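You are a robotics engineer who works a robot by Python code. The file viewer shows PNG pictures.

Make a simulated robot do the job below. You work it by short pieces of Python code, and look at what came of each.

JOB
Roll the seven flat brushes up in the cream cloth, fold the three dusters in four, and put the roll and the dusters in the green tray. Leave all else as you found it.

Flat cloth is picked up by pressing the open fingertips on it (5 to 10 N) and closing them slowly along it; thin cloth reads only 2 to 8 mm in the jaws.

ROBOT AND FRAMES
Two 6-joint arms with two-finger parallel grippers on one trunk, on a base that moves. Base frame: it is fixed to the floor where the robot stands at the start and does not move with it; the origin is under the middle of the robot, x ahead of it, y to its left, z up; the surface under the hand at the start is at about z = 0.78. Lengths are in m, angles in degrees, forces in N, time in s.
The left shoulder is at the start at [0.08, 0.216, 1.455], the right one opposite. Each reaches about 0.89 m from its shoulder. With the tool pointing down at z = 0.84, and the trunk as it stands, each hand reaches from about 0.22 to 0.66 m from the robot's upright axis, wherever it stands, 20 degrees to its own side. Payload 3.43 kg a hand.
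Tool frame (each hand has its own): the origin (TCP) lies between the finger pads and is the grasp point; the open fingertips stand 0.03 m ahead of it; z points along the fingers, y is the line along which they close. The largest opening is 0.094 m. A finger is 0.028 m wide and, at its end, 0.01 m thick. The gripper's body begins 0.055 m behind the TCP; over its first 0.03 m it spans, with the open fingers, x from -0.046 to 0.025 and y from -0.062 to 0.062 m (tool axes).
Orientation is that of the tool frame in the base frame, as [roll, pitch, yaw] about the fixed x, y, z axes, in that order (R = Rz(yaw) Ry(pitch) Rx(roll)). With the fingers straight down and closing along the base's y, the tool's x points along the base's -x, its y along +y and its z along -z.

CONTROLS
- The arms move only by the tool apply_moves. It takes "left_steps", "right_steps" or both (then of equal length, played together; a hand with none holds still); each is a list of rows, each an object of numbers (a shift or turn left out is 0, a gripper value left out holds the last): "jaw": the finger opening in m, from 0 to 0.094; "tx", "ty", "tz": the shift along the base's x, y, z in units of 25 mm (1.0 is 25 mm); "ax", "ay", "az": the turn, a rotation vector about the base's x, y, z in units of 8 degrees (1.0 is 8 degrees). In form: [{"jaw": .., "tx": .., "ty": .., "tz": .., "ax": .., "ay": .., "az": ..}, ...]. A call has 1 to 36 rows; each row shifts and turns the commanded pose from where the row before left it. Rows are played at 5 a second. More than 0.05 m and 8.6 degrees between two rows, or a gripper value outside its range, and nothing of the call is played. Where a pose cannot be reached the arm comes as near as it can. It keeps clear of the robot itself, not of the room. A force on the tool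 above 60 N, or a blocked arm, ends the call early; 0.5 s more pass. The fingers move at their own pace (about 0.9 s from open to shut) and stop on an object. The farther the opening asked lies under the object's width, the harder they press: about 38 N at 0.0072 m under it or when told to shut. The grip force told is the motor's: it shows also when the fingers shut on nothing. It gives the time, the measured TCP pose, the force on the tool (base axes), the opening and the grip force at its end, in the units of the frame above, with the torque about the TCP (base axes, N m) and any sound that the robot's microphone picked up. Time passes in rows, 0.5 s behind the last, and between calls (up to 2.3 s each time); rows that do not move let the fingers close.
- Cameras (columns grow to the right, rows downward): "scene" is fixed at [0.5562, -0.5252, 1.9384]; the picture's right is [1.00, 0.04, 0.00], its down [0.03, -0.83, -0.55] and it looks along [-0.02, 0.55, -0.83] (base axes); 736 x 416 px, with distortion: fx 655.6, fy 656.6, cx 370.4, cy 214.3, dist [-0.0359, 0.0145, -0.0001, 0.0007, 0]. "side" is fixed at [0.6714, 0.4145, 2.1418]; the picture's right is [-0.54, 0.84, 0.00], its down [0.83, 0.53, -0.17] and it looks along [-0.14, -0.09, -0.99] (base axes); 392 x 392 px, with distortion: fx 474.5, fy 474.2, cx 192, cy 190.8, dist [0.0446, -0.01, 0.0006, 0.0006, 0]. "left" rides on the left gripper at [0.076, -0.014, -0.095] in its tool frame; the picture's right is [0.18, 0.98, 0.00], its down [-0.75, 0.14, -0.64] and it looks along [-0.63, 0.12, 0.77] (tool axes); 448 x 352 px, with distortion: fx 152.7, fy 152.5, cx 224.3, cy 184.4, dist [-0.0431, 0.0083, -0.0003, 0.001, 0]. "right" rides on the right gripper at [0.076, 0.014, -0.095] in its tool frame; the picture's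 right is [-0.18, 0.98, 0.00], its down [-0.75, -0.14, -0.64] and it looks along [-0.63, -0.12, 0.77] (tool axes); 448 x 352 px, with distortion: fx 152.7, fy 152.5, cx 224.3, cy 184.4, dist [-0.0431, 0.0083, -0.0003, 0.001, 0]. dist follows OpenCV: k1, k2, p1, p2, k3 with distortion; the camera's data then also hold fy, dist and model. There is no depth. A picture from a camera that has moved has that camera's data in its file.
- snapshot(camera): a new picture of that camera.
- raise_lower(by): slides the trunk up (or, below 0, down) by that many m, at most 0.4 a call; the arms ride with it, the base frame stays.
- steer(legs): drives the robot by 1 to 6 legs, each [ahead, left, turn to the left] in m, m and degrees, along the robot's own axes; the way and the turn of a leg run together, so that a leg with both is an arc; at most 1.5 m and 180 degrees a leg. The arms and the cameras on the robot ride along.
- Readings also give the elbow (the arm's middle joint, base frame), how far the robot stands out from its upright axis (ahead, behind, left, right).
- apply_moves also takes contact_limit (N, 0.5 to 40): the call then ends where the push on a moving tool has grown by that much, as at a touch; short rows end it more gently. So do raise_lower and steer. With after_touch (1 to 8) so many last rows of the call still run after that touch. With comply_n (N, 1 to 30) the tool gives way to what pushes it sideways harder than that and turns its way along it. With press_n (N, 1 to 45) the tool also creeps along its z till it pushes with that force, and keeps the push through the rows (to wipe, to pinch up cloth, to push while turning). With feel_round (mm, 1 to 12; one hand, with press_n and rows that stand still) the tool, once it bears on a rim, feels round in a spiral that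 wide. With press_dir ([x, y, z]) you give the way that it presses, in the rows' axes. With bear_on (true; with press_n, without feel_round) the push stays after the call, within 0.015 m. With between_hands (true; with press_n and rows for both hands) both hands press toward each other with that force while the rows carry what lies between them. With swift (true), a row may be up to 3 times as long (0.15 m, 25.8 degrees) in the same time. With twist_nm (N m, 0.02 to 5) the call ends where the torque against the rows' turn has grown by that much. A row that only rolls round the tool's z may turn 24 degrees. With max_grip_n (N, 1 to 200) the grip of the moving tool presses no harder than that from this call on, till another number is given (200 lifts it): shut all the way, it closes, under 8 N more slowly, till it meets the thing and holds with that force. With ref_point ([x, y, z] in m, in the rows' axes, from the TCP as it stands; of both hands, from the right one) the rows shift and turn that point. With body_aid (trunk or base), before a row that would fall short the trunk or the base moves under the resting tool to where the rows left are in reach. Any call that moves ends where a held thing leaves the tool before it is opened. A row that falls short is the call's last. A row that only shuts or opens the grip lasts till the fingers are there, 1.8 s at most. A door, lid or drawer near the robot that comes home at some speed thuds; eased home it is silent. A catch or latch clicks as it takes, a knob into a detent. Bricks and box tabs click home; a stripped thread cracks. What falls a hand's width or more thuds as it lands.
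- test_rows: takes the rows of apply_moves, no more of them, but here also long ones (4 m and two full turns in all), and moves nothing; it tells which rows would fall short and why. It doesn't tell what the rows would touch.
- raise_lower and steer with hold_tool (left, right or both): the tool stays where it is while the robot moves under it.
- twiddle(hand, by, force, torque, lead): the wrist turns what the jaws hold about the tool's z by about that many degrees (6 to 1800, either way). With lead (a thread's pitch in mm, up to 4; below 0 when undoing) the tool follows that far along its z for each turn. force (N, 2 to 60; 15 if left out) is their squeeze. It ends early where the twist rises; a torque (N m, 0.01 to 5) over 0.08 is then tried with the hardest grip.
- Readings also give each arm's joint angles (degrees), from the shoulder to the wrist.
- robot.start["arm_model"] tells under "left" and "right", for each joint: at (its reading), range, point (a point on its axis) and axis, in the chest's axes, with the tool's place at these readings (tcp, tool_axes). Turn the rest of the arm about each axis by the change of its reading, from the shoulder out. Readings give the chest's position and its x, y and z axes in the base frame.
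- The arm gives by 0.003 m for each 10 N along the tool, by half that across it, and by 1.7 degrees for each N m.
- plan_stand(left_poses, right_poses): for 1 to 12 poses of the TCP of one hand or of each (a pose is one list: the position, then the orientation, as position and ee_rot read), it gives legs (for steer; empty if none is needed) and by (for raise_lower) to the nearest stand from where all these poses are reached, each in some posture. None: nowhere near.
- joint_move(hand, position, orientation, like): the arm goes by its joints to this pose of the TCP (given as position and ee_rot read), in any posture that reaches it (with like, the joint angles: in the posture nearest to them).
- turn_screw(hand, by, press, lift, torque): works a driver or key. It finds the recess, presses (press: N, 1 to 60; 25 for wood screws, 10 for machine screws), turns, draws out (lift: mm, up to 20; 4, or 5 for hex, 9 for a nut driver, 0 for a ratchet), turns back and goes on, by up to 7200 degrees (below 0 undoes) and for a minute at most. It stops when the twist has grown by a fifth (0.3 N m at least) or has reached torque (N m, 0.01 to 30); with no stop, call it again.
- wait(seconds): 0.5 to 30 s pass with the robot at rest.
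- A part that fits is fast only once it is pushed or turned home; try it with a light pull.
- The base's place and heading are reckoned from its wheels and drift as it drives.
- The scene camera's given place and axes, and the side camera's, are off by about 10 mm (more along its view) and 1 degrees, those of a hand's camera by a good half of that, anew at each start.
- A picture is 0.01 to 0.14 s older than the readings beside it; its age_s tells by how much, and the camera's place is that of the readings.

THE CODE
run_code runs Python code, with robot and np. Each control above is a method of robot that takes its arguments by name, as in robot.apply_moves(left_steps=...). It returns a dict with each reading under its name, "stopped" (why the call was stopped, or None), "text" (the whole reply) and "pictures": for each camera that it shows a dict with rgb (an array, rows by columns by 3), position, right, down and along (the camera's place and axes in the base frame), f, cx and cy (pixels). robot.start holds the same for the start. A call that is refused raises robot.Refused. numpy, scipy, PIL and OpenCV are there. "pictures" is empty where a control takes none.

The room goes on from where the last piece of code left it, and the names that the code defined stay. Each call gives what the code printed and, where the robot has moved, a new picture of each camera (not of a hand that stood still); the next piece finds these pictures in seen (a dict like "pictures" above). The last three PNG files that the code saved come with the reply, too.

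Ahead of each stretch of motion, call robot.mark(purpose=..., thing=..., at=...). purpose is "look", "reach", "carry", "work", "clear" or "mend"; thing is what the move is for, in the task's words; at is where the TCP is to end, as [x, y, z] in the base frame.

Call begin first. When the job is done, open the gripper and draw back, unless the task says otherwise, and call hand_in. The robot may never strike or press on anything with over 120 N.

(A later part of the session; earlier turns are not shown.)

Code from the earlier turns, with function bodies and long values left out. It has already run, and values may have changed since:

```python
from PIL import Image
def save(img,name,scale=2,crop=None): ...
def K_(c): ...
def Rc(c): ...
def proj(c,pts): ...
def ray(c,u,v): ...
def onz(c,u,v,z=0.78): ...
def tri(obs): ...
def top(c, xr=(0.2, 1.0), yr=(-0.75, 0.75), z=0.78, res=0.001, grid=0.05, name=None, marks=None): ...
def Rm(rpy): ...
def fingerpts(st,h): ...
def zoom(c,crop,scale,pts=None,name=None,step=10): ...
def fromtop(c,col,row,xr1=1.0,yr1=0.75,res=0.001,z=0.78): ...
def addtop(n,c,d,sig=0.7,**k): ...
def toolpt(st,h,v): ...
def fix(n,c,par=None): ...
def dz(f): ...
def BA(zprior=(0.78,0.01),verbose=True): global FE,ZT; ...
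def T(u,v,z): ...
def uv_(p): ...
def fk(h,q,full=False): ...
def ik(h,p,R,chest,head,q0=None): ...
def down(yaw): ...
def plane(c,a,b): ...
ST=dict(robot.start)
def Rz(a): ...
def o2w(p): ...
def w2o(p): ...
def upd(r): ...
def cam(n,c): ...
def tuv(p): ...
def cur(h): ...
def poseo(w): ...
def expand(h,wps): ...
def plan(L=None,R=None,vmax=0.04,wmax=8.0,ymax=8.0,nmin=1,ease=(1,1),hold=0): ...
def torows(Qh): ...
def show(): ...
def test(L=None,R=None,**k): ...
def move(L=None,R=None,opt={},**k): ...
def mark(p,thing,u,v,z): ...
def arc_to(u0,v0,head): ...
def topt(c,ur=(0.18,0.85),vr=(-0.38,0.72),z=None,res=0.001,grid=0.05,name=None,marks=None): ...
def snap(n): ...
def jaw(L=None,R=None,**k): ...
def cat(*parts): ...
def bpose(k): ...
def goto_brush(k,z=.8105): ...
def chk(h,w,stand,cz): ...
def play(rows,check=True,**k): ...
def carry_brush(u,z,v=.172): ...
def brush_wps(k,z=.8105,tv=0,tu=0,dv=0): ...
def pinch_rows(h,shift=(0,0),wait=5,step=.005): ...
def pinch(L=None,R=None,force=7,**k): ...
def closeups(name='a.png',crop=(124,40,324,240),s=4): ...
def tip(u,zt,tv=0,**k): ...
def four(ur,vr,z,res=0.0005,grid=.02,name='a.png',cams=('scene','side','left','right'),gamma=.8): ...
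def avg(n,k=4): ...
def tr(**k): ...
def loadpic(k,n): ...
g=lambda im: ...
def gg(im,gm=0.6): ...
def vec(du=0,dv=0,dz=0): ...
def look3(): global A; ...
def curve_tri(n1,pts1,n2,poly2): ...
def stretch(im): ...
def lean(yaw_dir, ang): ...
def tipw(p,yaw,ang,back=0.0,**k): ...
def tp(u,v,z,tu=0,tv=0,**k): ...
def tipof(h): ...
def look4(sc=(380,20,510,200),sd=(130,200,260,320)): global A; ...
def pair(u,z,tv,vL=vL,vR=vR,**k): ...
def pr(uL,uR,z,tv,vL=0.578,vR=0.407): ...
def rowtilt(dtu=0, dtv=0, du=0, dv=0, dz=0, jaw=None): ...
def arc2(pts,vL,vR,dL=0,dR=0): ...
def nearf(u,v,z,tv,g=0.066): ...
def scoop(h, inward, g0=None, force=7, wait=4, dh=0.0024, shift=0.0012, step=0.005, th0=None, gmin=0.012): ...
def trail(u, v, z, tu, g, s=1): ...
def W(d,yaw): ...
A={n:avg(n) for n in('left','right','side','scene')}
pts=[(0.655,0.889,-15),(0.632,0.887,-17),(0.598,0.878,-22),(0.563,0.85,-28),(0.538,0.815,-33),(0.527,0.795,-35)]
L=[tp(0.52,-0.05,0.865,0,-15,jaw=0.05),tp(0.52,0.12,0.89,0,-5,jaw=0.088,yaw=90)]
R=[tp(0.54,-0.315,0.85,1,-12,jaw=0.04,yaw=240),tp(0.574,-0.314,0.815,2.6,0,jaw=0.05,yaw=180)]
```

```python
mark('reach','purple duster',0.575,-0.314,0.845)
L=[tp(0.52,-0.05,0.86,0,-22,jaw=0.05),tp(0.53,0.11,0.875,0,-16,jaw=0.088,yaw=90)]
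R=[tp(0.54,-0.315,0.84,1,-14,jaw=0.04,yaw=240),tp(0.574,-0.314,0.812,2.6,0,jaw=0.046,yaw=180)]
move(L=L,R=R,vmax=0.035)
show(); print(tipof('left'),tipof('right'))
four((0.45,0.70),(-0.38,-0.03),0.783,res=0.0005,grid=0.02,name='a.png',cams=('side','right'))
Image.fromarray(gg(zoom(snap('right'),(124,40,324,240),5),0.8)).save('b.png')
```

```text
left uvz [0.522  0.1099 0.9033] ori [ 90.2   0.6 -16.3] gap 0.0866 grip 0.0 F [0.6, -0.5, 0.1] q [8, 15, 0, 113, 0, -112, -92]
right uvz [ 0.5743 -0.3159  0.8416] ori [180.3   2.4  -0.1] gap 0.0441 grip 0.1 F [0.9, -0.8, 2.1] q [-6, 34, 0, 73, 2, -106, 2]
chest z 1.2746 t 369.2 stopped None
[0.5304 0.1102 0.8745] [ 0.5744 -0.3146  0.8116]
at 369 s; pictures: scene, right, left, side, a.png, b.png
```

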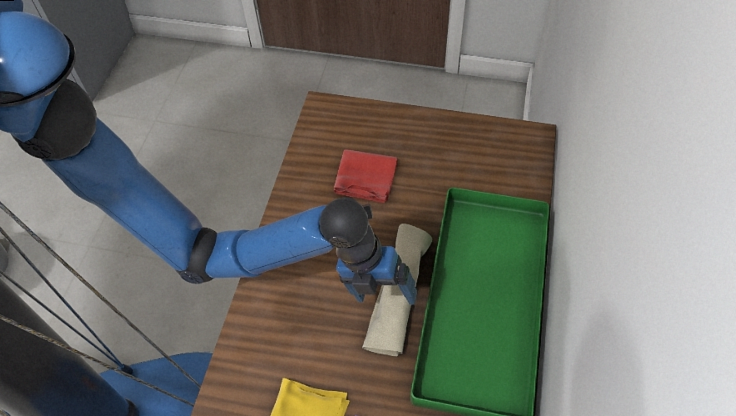

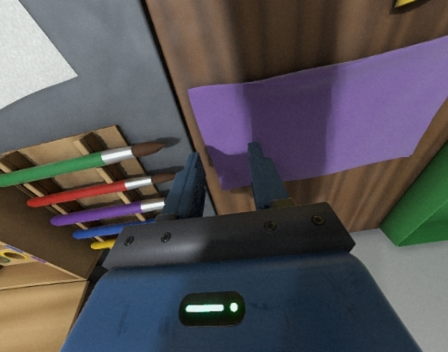

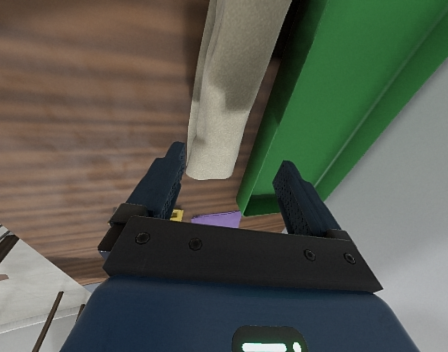

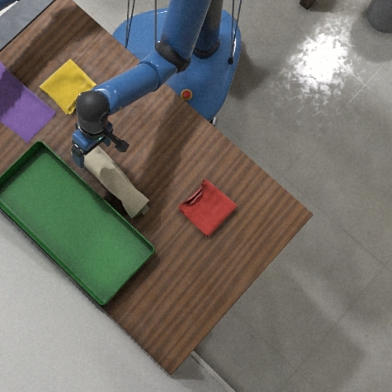

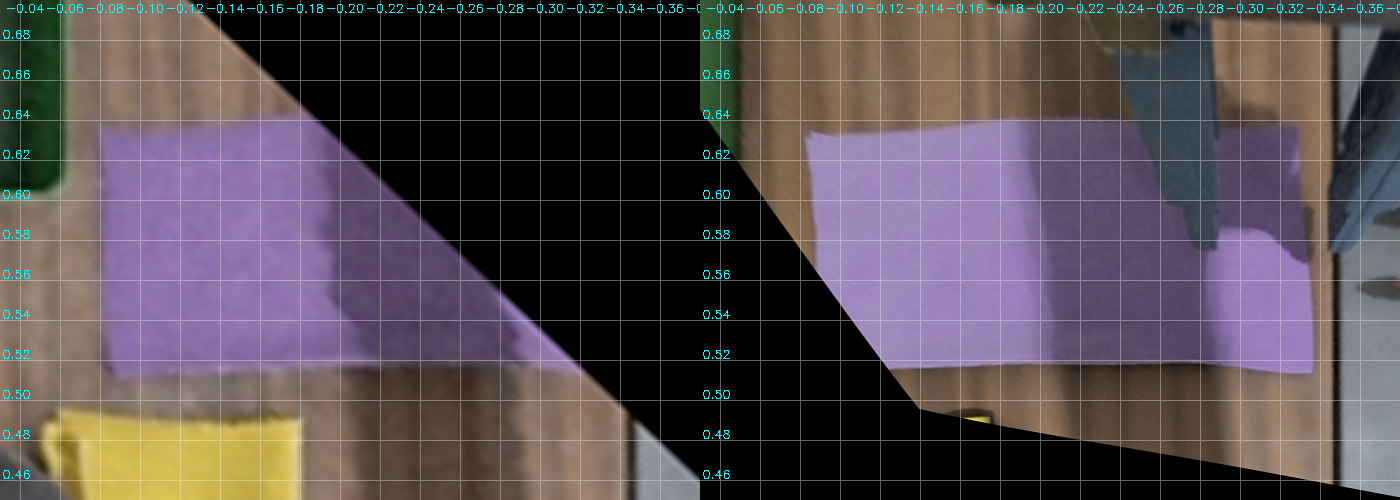

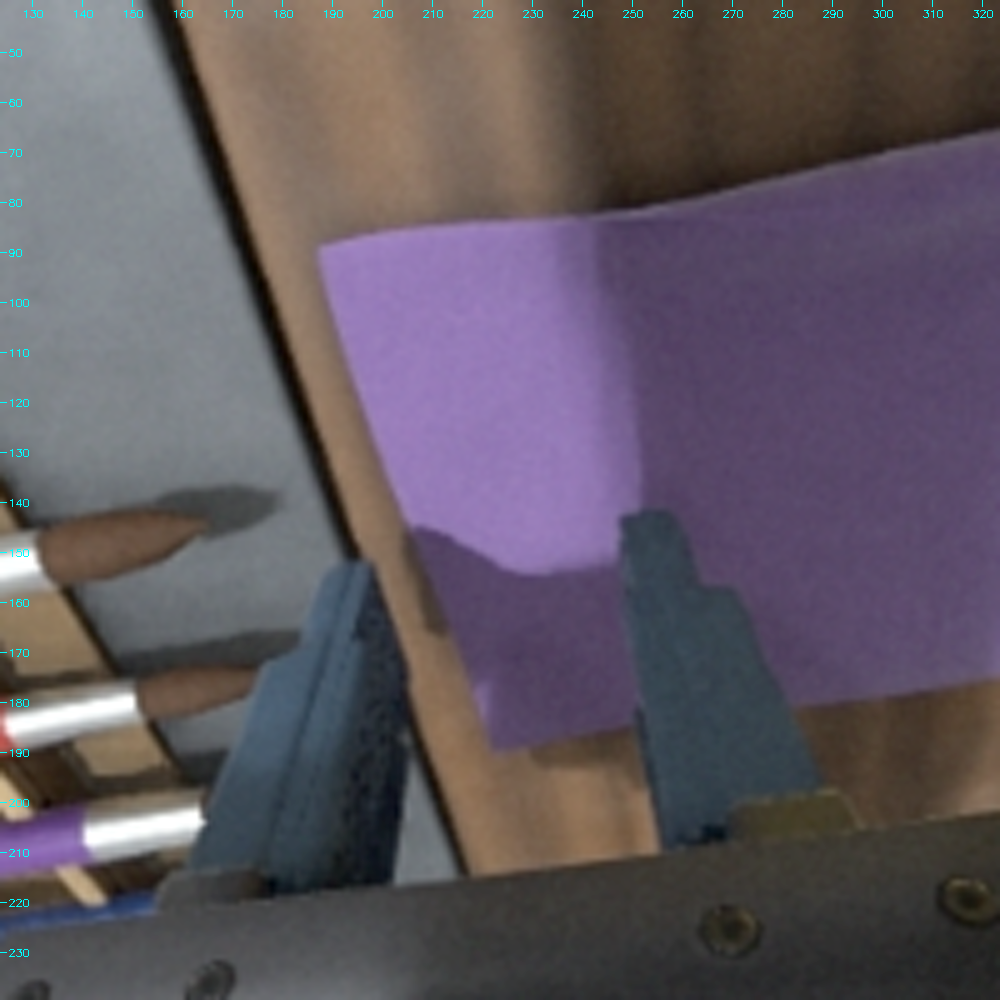

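```python
mark('reach','purple duster',0.576,-0.316,0.812)
move(R=[tp(0.5758,-0.3152,0.7855,2.6,0,yaw=180)],vmax=0.015)
print(tipof('right'),ST['right_contact_force'])
Image.fromarray(gg(zoom(snap('right'),(154,90,294,220),7),0.7)).save('a.png')
```

```text
[ 0.5757 -0.3151  0.7848] [-0.6, -0.1, 2.4]
at 370 s; pictures: scene, right, side, a.png
```

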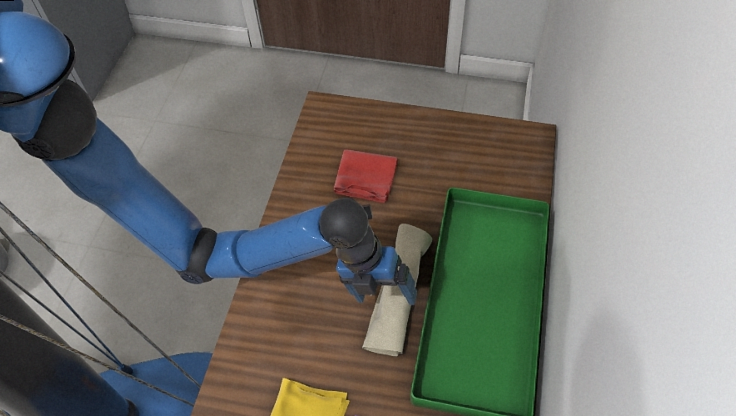

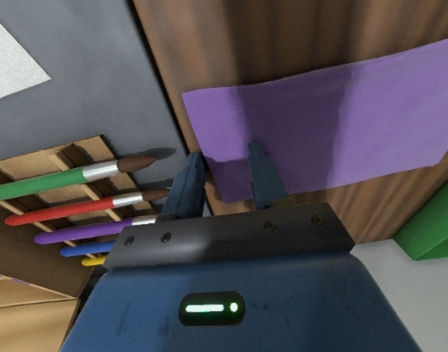

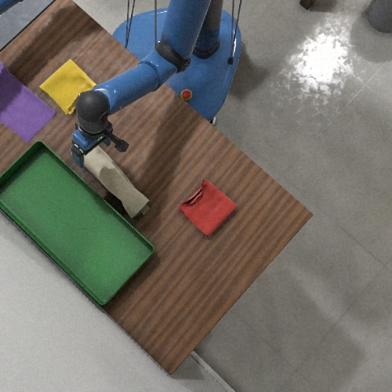

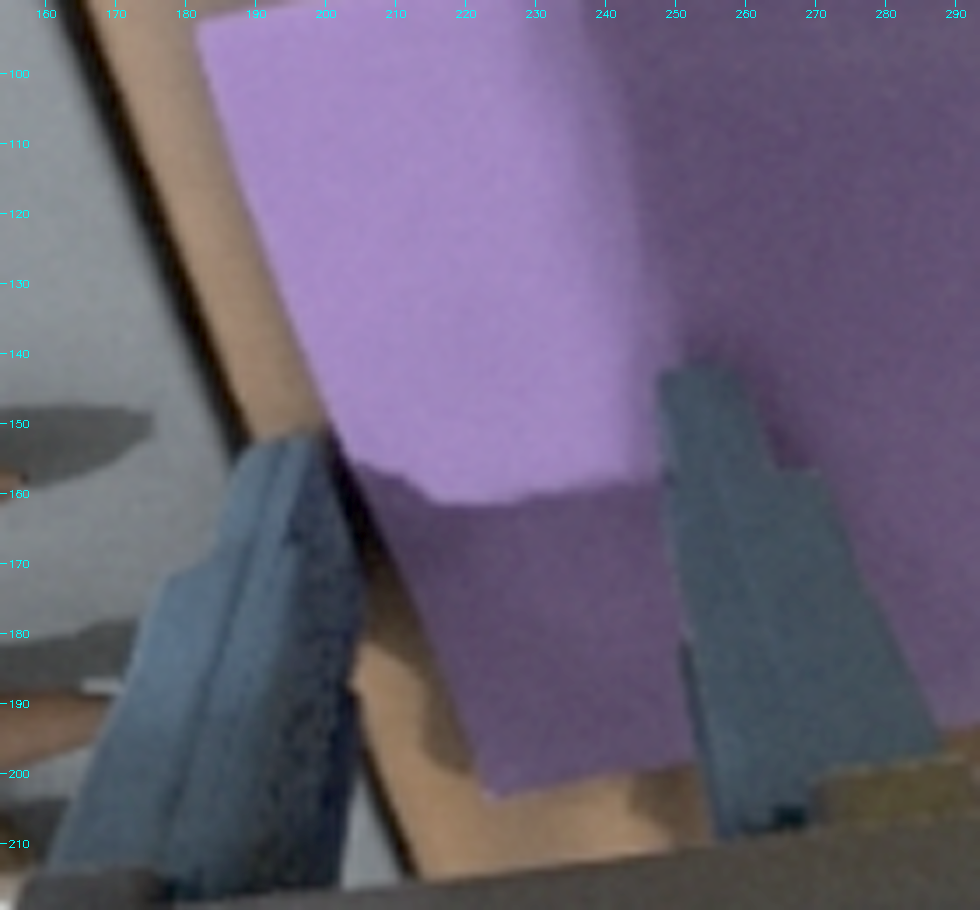

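```python
mark('reach','purple duster',0.576,-0.307,0.811)
scoop('right',(0,1))
show(); print(tipof('right'))
Image.fromarray(gg(zoom(snap('right'),(154,70,294,220),7),0.7)).save('a.png')
four((0.45,0.70),(-0.38,-0.03),0.783,res=0.0005,grid=0.02,name='b.png',cams=('side','right'))
```

```text
left uvz [0.5215 0.1094 0.9035] ori [ 90.2   0.6 -16.3] gap 0.0866 grip 0.1 F [0.5, -0.4, 0.1] q [7, 15, 0, 113, 0, -112, -92]
right uvz [ 0.5756 -0.3116  0.8115] ori [179.8   6.3  -0.1] gap 0.0087 grip 19.6 F [-0.3, -3.7, 7.3] q [-6, 33, 0, 68, 6, -101, 2]
chest z 1.2747 t 372.9 stopped None
[ 0.5757 -0.3083  0.7817]
at 373 s; pictures: scene, right, side, a.png, b.png
```

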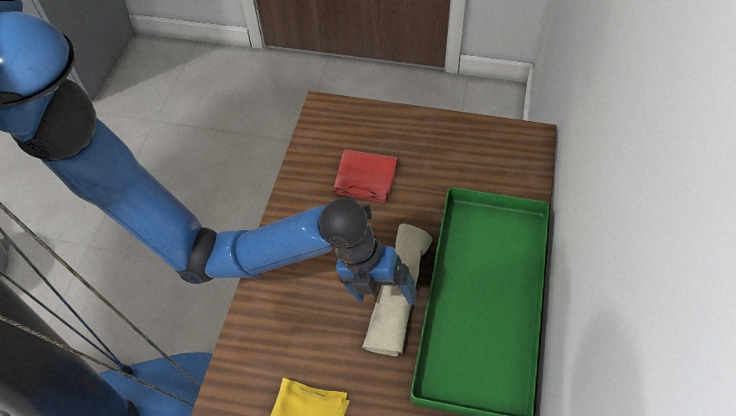

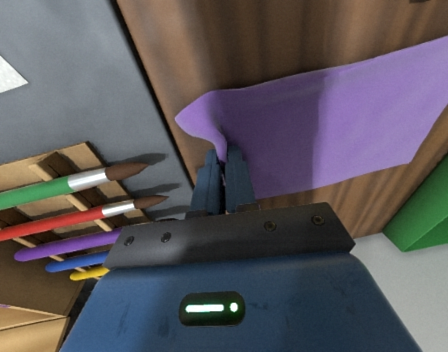

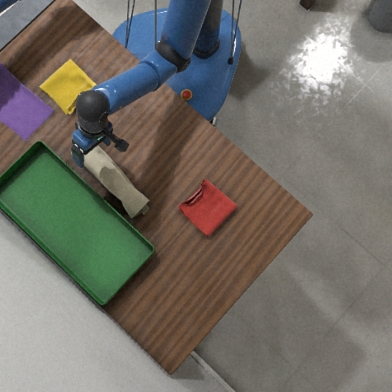

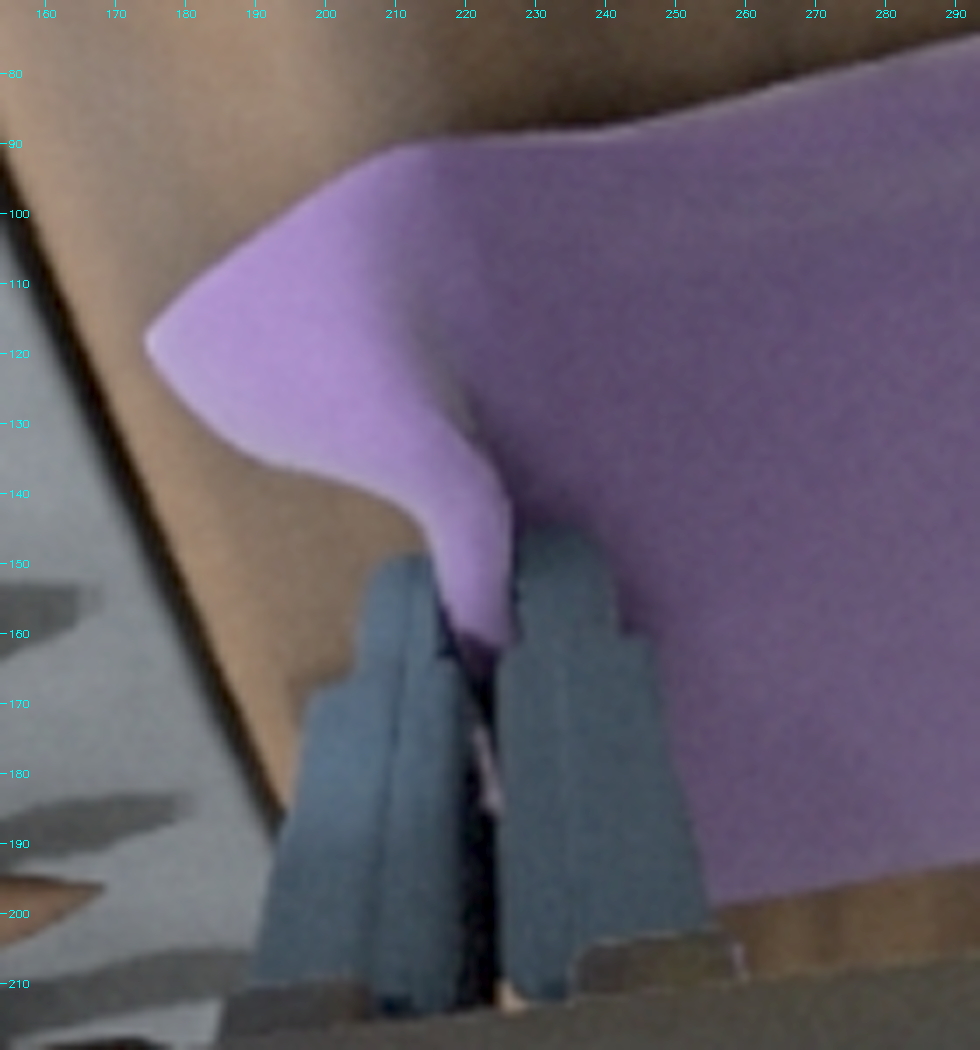

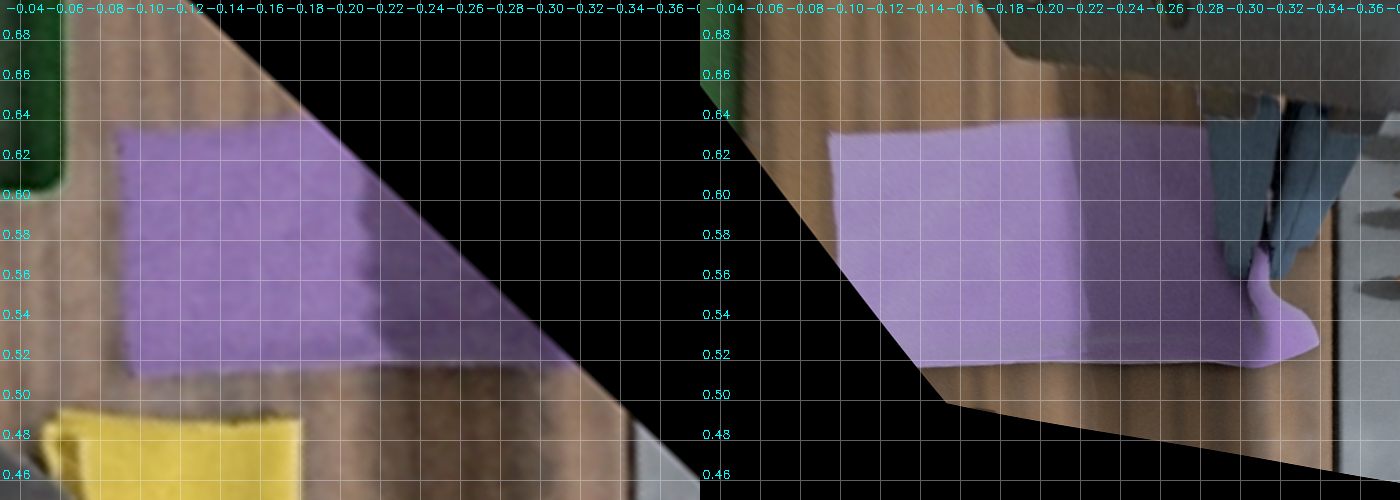

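```python
mark('work','purple duster',0.576,-0.12,0.828)
R=[tp(0.5757,-0.301,0.812,9,0),tp(0.5757,-0.276,0.847,8,0),tp(0.5757,-0.225,0.866,0,0)]
move(R=R,vmax=0.018)
show(); print(tipof('right'))
Image.fromarray(gg(zoom(snap('right'),(124,50,324,230),5),0.7)).save('a.png')
Image.fromarray(gg(zoom(snap('side'),(0,30,90,150),8),0.8)).save('b.png')
```

```text
left uvz [0.5219 0.1097 0.9032] ori [ 90.2   0.6 -16.3] gap 0.0866 grip 0.0 F [0.3, -0.5, 0.0] q [7, 15, 0, 113, 0, -112, -92]
right uvz [ 0.5755 -0.2234  0.894 ] ori [179.9   0.4   0.2] gap 0.008 grip 18.5 F [1.0, -1.3, 0.8] q [-17, 38, 0, 74, 0, -113, 12]
chest z 1.2746 t 375.5 stopped None
[ 0.5754 -0.2232  0.864 ]
at 376 s; pictures: scene, right, side, a.png, b.png
```

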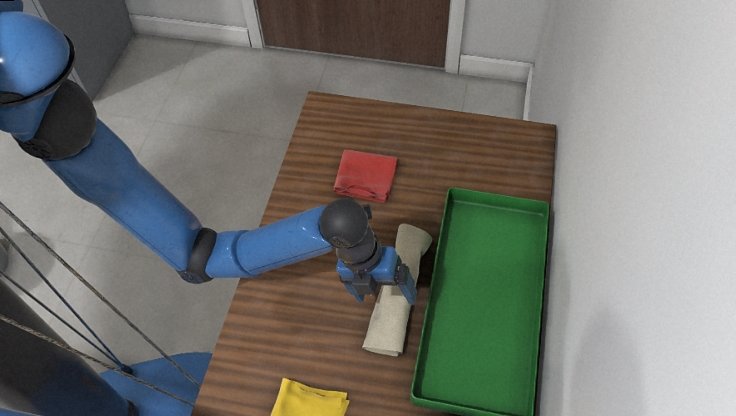

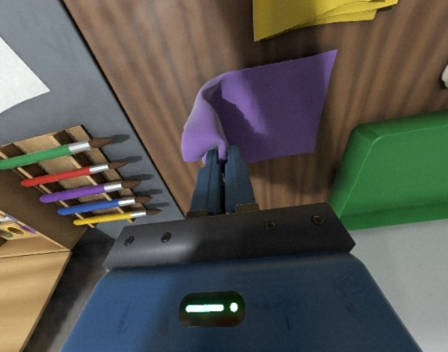

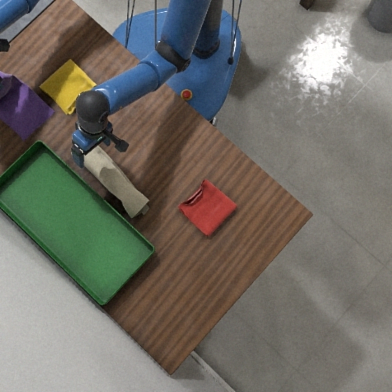

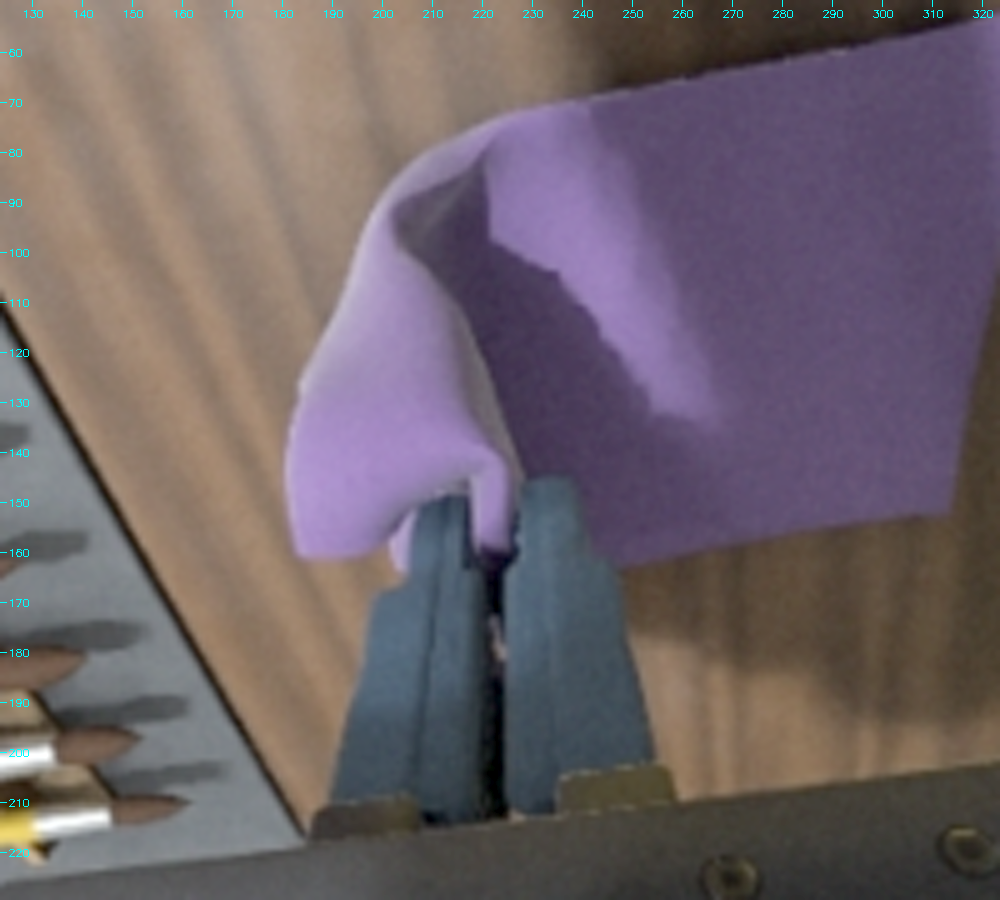

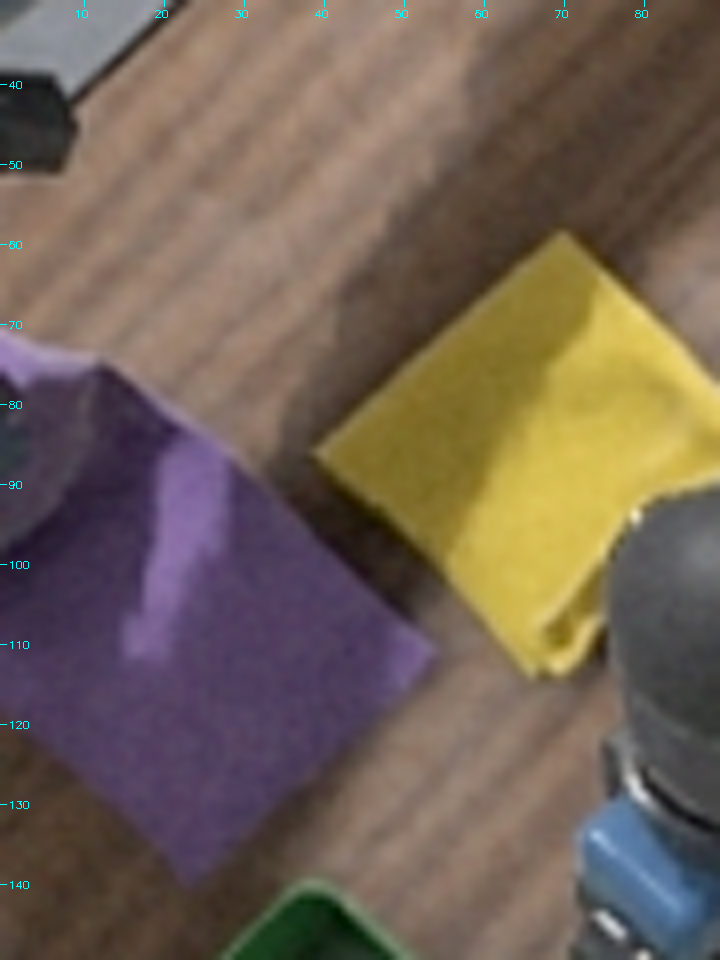

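```python
R=[tp(0.5752,-0.172,0.85,-10,-2),tp(0.5748,-0.143,0.82,-18,-2),tp(0.5745,-0.133,0.80,-22,-2)]
move(R=R,vmax=0.018)
show(); print(tipof('right'))
Image.fromarray(gg(zoom(snap('right'),(104,30,324,230),5),0.7)).save('a.png')
four((0.45,0.70),(-0.28,-0.03),0.785,res=0.0005,grid=0.02,name='b.png',cams=('side','right','left'))
```

```text
left uvz [0.522  0.1098 0.9031] ori [ 90.2   0.6 -16.3] gap 0.0866 grip 0.1 F [0.5, -0.6, 0.3] q [7, 15, 0, 113, 0, -112, -92]
right uvz [ 0.5734 -0.1228  0.8277] ori [180.  -21.8  -2.5] gap 0.0027 grip 38.0 F [0.0, -1.5, 3.4] q [-33, 48, 0, 40, -20, -97, 28]
chest z 1.2746 t 377.9 stopped None
[ 0.5747 -0.1339  0.7999]
at 378 s; pictures: scene, right, side, a.png, b.png
```

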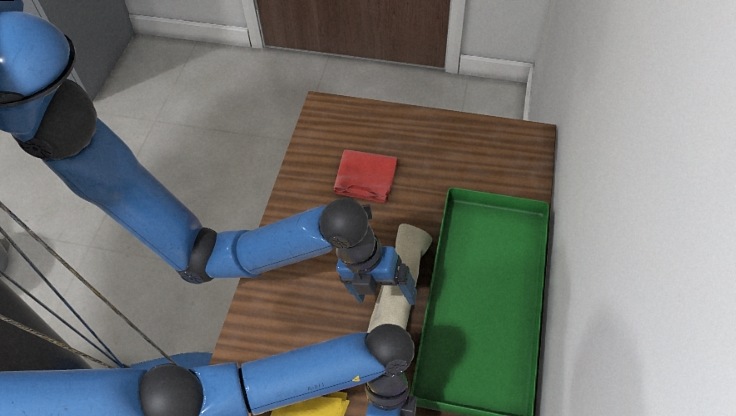

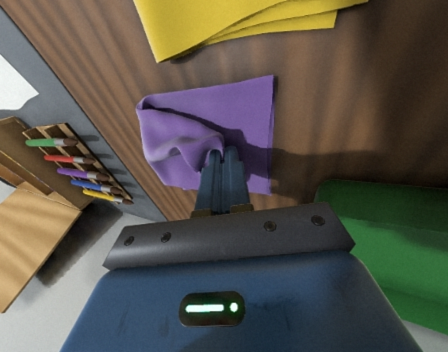

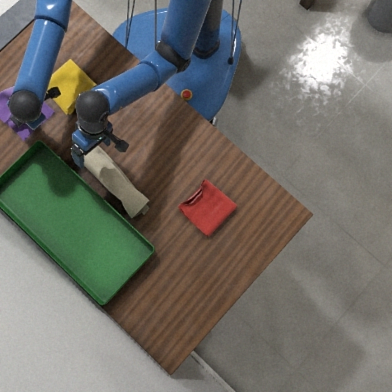

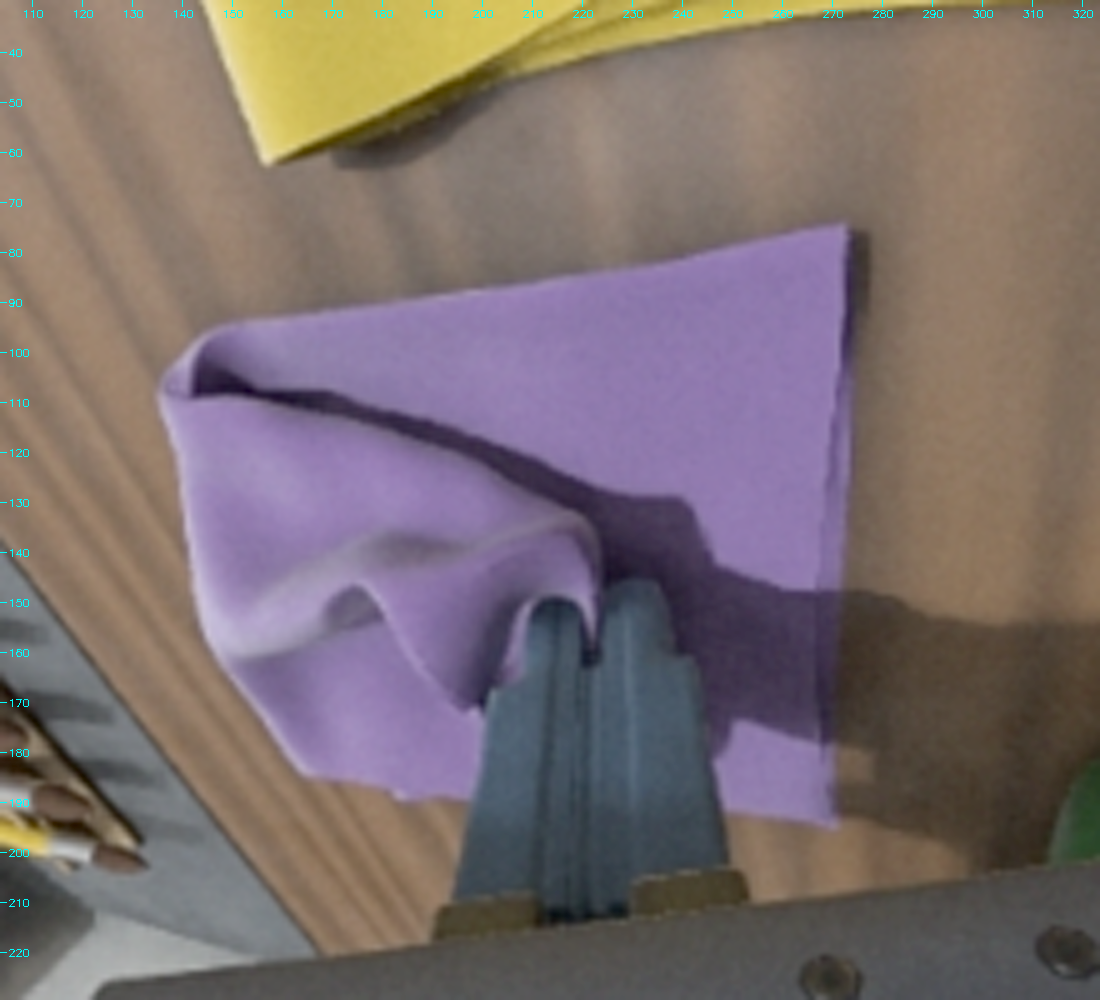

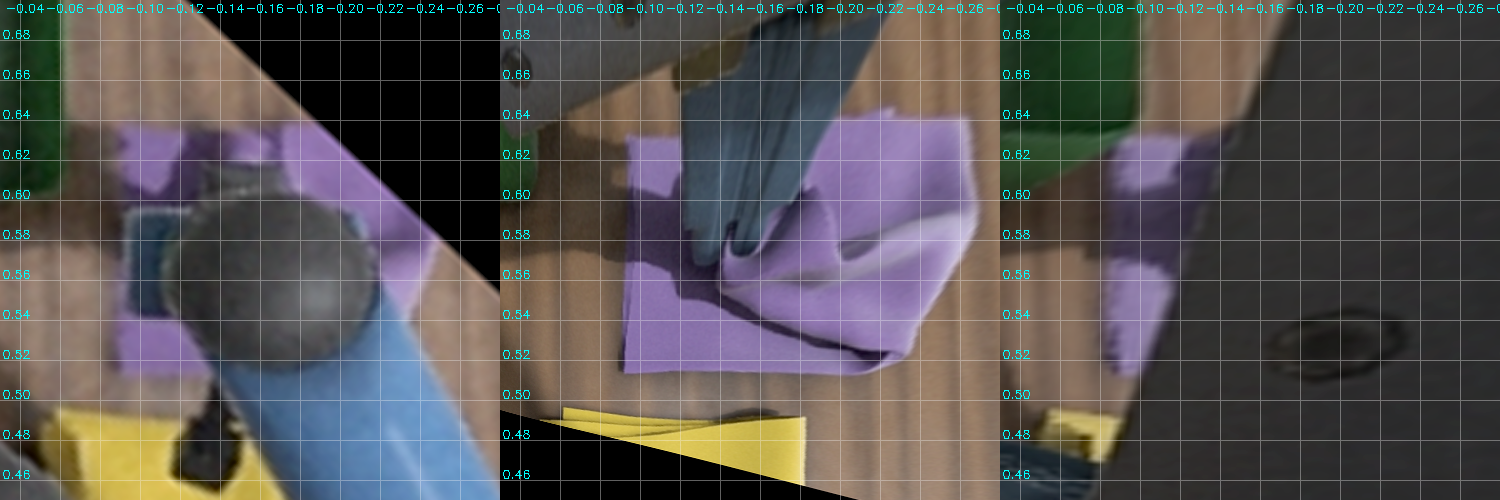

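```python
A={n:avg(n,8) for n in('right','side','left')}
def enh(im,lo=2,hi=98):
    g=im.astype(float); a,b=np.percentile(g,[lo,hi]); return np.clip((g-a)/(b-a)*255,0,255).astype(np.uint8)
Image.fromarray(enh(zoom(A['right'],(128,85,280,205),9))).save('a.png')
Image.fromarray(enh(zoom(A['side'],(0,70,70,150),12))).save('b.png')
Image.fromarray(enh(zoom(A['left'],(160,190,270,240),10))).save('c.png')
print(ST['text'])
```

```text
clock: 377.9
left_position: [0.5303, 0.0123, 0.9031]
left_ee_rot: [163.7, -0.5, 80.0]
left_contact_force: [0.5, -0.6, 0.3]
left_moment: [0.03, 0.01, 0.03]
left_finger_gap: 0.0866
left_gripper_force: 0.1
left_joint angles: [7.4, 14.8, 0.0, 113.2, 0.2, -111.7, -92.4]
left_elbow: [0.202, 0.056, 0.934]
right_position: [0.5393, -0.2257, 0.8277]
right_ee_rot: [-158.2, 2.4, 170.2]
right_contact_force: [0.0, -1.5, 3.4]
right_moment: [0.22, 0.03, 0.03]
right_finger_gap: 0.0027
right_gripper_force: 38.0
right_joint angles: [-33.4, 48.4, 0.0, 40.5, -20.4, -97.1, 27.7]
right_elbow: [0.244, -0.25, 1.062]
right joints allow a turn about the tool's z of: [140.0, -200.0]
trunk travel left (down, up): [-0.606, 0.234]
robot x, y, heading: [-0.0588, -0.1138, -14.8]
stands out: [0.65, 0.37, 0.37, 0.37]
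chest position: [-0.0577, -0.1146, 1.2746]
chest axes: [[0.9662, -0.258, -0.0003], [0.258, 0.9662, -0.0001], [0.0003, 0.0, 1.0]]
at 378 s; pictures: a.png, b.png, c.png
```

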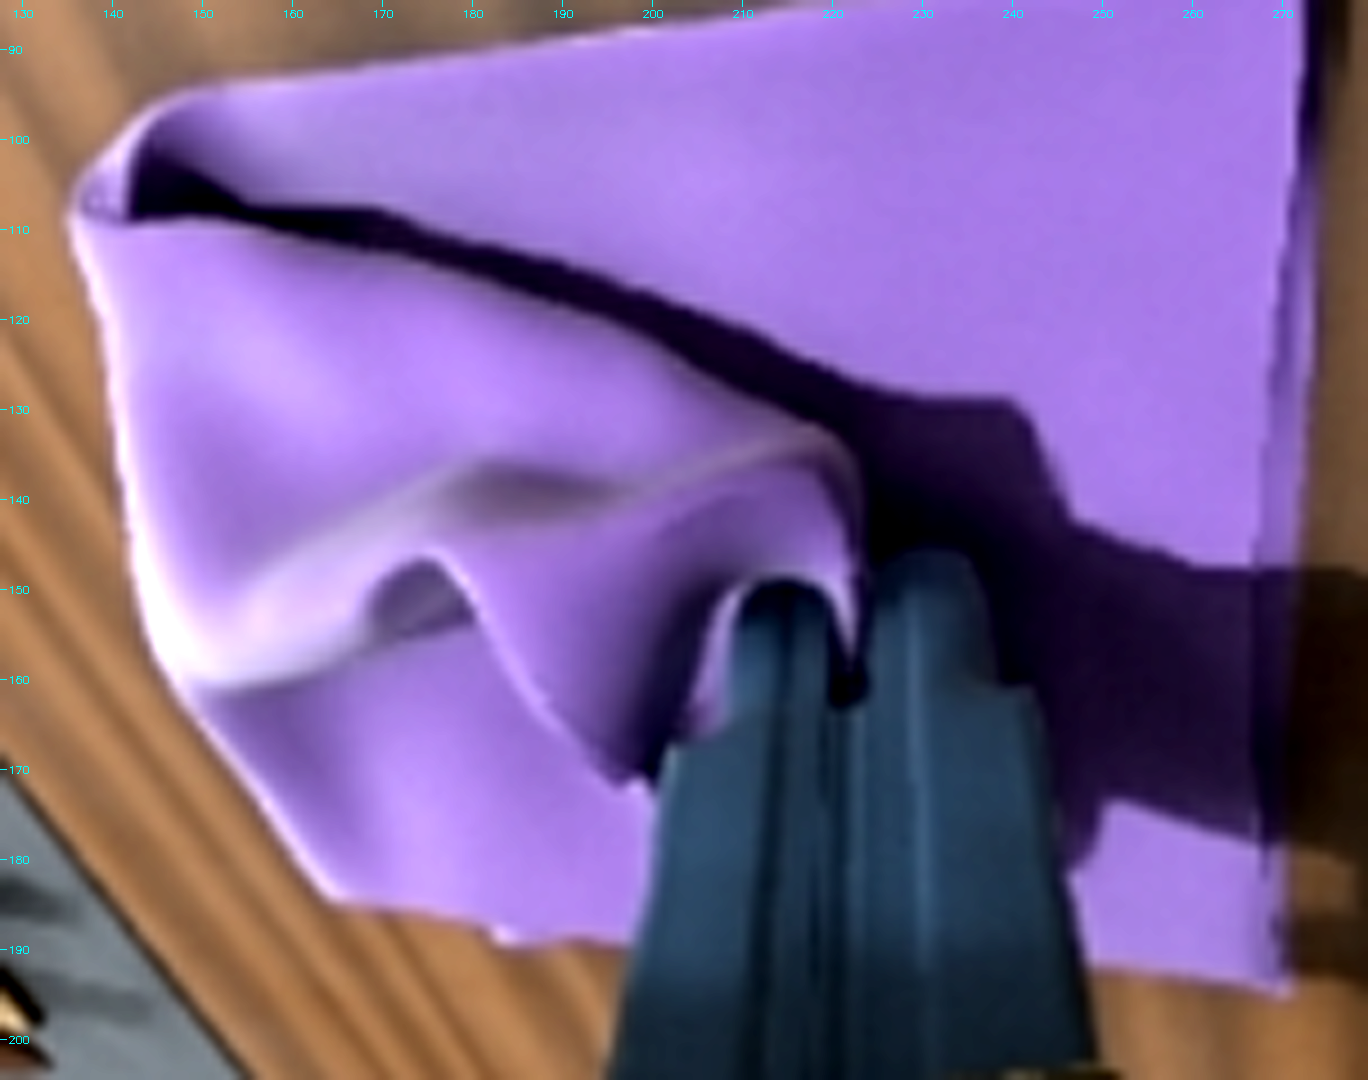

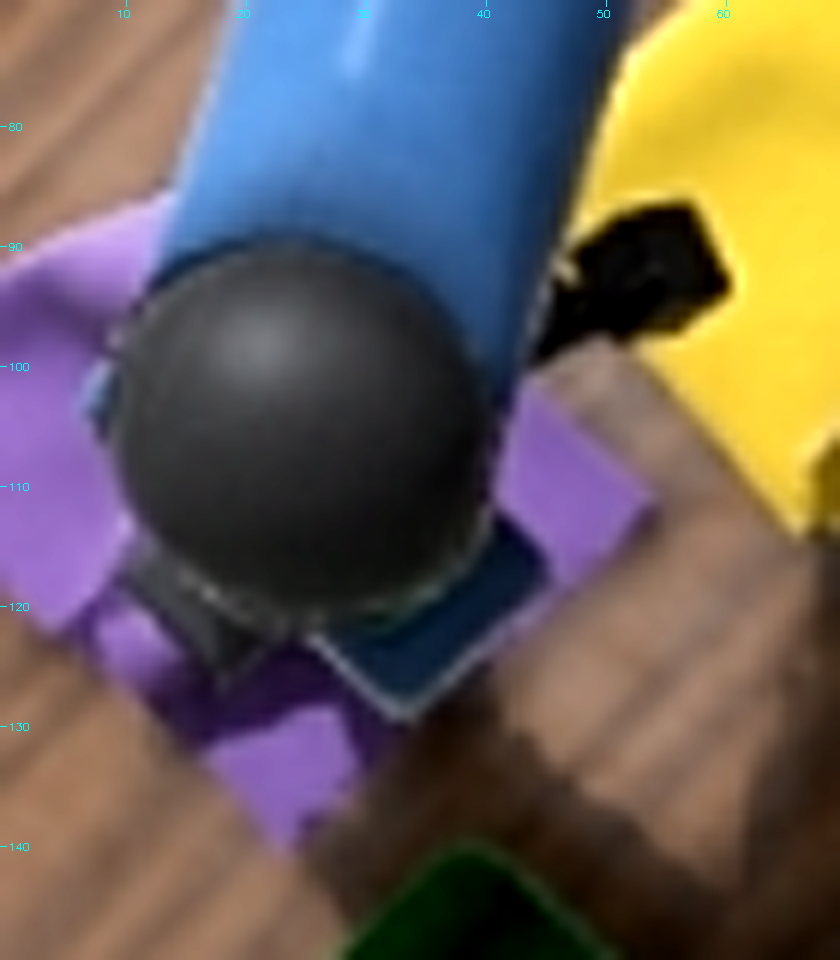

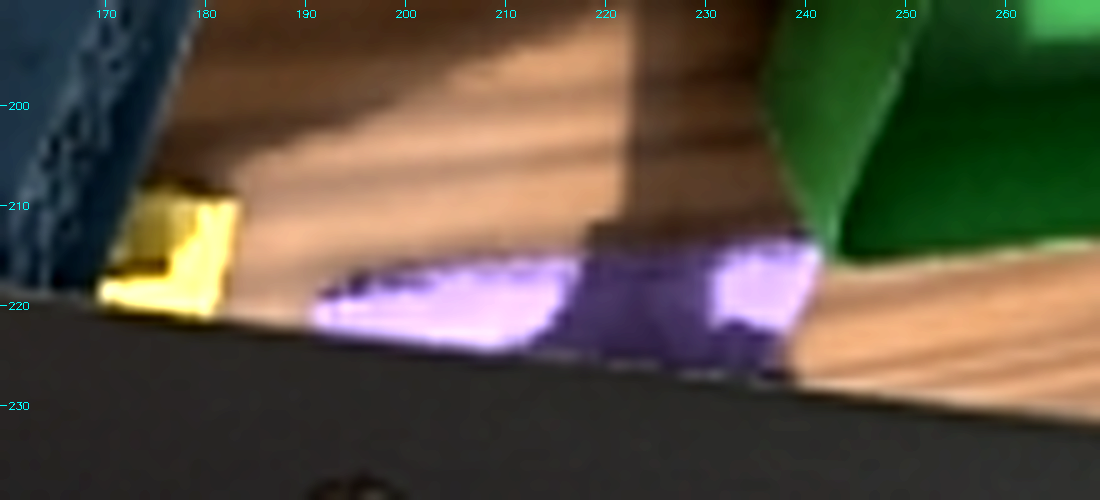

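```python
import linecache,re
ks=sorted([k for k in linecache.cache if re.match(r'code\d+$',k)],key=lambda k:int(k[4:]))
print(ks[-5:])
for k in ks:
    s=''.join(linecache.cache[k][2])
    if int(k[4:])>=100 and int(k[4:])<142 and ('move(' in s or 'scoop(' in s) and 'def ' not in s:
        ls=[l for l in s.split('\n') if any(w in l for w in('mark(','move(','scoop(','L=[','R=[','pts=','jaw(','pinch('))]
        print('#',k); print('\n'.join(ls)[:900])
```

```text
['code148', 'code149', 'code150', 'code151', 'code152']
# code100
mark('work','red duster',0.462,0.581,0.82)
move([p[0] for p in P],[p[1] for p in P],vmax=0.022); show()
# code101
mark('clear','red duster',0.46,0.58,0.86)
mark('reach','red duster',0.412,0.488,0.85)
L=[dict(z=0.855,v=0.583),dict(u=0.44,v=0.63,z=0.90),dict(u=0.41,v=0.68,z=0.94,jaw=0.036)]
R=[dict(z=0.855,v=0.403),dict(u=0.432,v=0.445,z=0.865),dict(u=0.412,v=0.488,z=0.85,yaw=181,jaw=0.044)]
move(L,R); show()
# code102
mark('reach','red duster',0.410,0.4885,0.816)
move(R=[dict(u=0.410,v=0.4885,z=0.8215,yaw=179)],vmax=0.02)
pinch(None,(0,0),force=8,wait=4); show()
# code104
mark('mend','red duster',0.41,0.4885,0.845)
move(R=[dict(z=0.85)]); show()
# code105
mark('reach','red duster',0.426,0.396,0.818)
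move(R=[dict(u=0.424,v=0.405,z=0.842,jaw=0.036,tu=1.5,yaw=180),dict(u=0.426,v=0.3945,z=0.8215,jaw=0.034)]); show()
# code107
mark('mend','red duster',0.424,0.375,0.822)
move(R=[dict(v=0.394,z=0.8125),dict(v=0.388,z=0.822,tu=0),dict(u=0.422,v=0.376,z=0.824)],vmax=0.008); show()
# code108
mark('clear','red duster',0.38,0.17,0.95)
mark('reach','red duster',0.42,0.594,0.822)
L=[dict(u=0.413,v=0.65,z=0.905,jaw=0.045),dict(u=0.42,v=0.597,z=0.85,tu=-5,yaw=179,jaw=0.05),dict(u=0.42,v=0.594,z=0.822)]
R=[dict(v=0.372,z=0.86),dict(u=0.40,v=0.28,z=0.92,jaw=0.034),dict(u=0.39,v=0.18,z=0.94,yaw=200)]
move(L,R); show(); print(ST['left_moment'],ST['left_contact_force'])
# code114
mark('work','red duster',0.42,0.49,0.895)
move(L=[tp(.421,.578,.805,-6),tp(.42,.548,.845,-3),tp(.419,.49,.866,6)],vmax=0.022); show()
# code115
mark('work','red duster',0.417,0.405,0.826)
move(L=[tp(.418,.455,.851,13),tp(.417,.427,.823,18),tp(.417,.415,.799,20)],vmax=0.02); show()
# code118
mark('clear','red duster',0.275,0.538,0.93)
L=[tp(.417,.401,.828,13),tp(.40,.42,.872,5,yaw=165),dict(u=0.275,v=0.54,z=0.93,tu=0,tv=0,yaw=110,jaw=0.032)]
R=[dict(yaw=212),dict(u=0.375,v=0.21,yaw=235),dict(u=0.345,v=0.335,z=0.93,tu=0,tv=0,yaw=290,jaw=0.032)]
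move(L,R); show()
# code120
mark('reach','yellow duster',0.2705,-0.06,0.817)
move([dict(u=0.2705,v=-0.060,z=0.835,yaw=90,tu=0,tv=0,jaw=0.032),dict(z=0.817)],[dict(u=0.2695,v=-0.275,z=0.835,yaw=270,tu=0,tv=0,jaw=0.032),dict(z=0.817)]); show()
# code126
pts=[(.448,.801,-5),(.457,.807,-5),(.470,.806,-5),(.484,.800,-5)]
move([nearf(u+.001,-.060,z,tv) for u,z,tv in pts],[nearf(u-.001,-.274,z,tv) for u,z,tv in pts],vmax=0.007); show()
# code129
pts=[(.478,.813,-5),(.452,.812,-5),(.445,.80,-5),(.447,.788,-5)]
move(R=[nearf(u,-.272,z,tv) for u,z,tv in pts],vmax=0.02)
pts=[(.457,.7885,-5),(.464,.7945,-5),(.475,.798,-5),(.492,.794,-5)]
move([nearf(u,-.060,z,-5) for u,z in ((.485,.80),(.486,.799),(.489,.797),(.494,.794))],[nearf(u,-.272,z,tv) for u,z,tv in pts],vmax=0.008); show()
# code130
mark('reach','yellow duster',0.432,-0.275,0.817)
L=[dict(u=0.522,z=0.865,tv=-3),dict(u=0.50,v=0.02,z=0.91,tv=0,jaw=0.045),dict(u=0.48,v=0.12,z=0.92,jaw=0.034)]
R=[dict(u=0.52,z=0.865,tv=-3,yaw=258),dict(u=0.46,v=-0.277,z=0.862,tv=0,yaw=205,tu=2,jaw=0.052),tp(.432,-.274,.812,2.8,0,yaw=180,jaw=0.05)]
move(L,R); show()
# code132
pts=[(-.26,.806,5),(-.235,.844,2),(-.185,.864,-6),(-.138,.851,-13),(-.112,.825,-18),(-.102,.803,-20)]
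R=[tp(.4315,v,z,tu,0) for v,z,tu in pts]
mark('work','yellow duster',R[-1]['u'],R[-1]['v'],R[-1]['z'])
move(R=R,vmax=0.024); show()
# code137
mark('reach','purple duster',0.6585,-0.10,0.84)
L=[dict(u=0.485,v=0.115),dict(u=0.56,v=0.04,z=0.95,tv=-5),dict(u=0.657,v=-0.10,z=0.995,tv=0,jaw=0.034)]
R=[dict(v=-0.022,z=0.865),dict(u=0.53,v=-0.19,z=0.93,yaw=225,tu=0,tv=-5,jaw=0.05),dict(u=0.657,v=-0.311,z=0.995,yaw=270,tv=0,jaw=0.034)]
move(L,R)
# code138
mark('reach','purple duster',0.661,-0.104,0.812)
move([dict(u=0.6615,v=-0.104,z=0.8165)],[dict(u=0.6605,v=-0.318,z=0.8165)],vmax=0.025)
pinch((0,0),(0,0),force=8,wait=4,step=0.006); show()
at 378 s; pictures: none, as the robot has not moved
```

```python
mark('mend','purple duster',0.575,-0.2,0.895)
R=[tp(0.5748,-0.143,0.825,-18,-2),tp(0.5752,-0.165,0.855,-14,-3),tp(0.5754,-0.205,0.875,-8,-4)]
move(R=R,vmax=0.018)
show(); print(tipof('right'))
A={n:avg(n,6) for n in('right','side')}
Image.fromarray(enh(zoom(A['right'],(138,60,310,205),8))).save('a.png')
Image.fromarray(enh(zoom(A['side'],(0,50,70,150),10))).save('b.png')
```

```text
left uvz [0.522  0.1097 0.9031] ori [ 90.2   0.6 -16.3] gap 0.0866 grip 0.1 F [0.3, -0.4, 0.2] q [7, 15, 0, 113, 0, -112, -92]
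right uvz [ 0.5733 -0.2003  0.9048] ori [179.9  -8.2  -3.8] gap 0.0027 grip 37.5 F [1.0, -1.6, 0.8] q [-22, 38, 0, 76, -10, -112, 14]
chest z 1.2746 t 379.8 stopped None
[ 0.5752 -0.2046  0.8752]
at 380 s; pictures: scene, right, side, a.png, b.png
```

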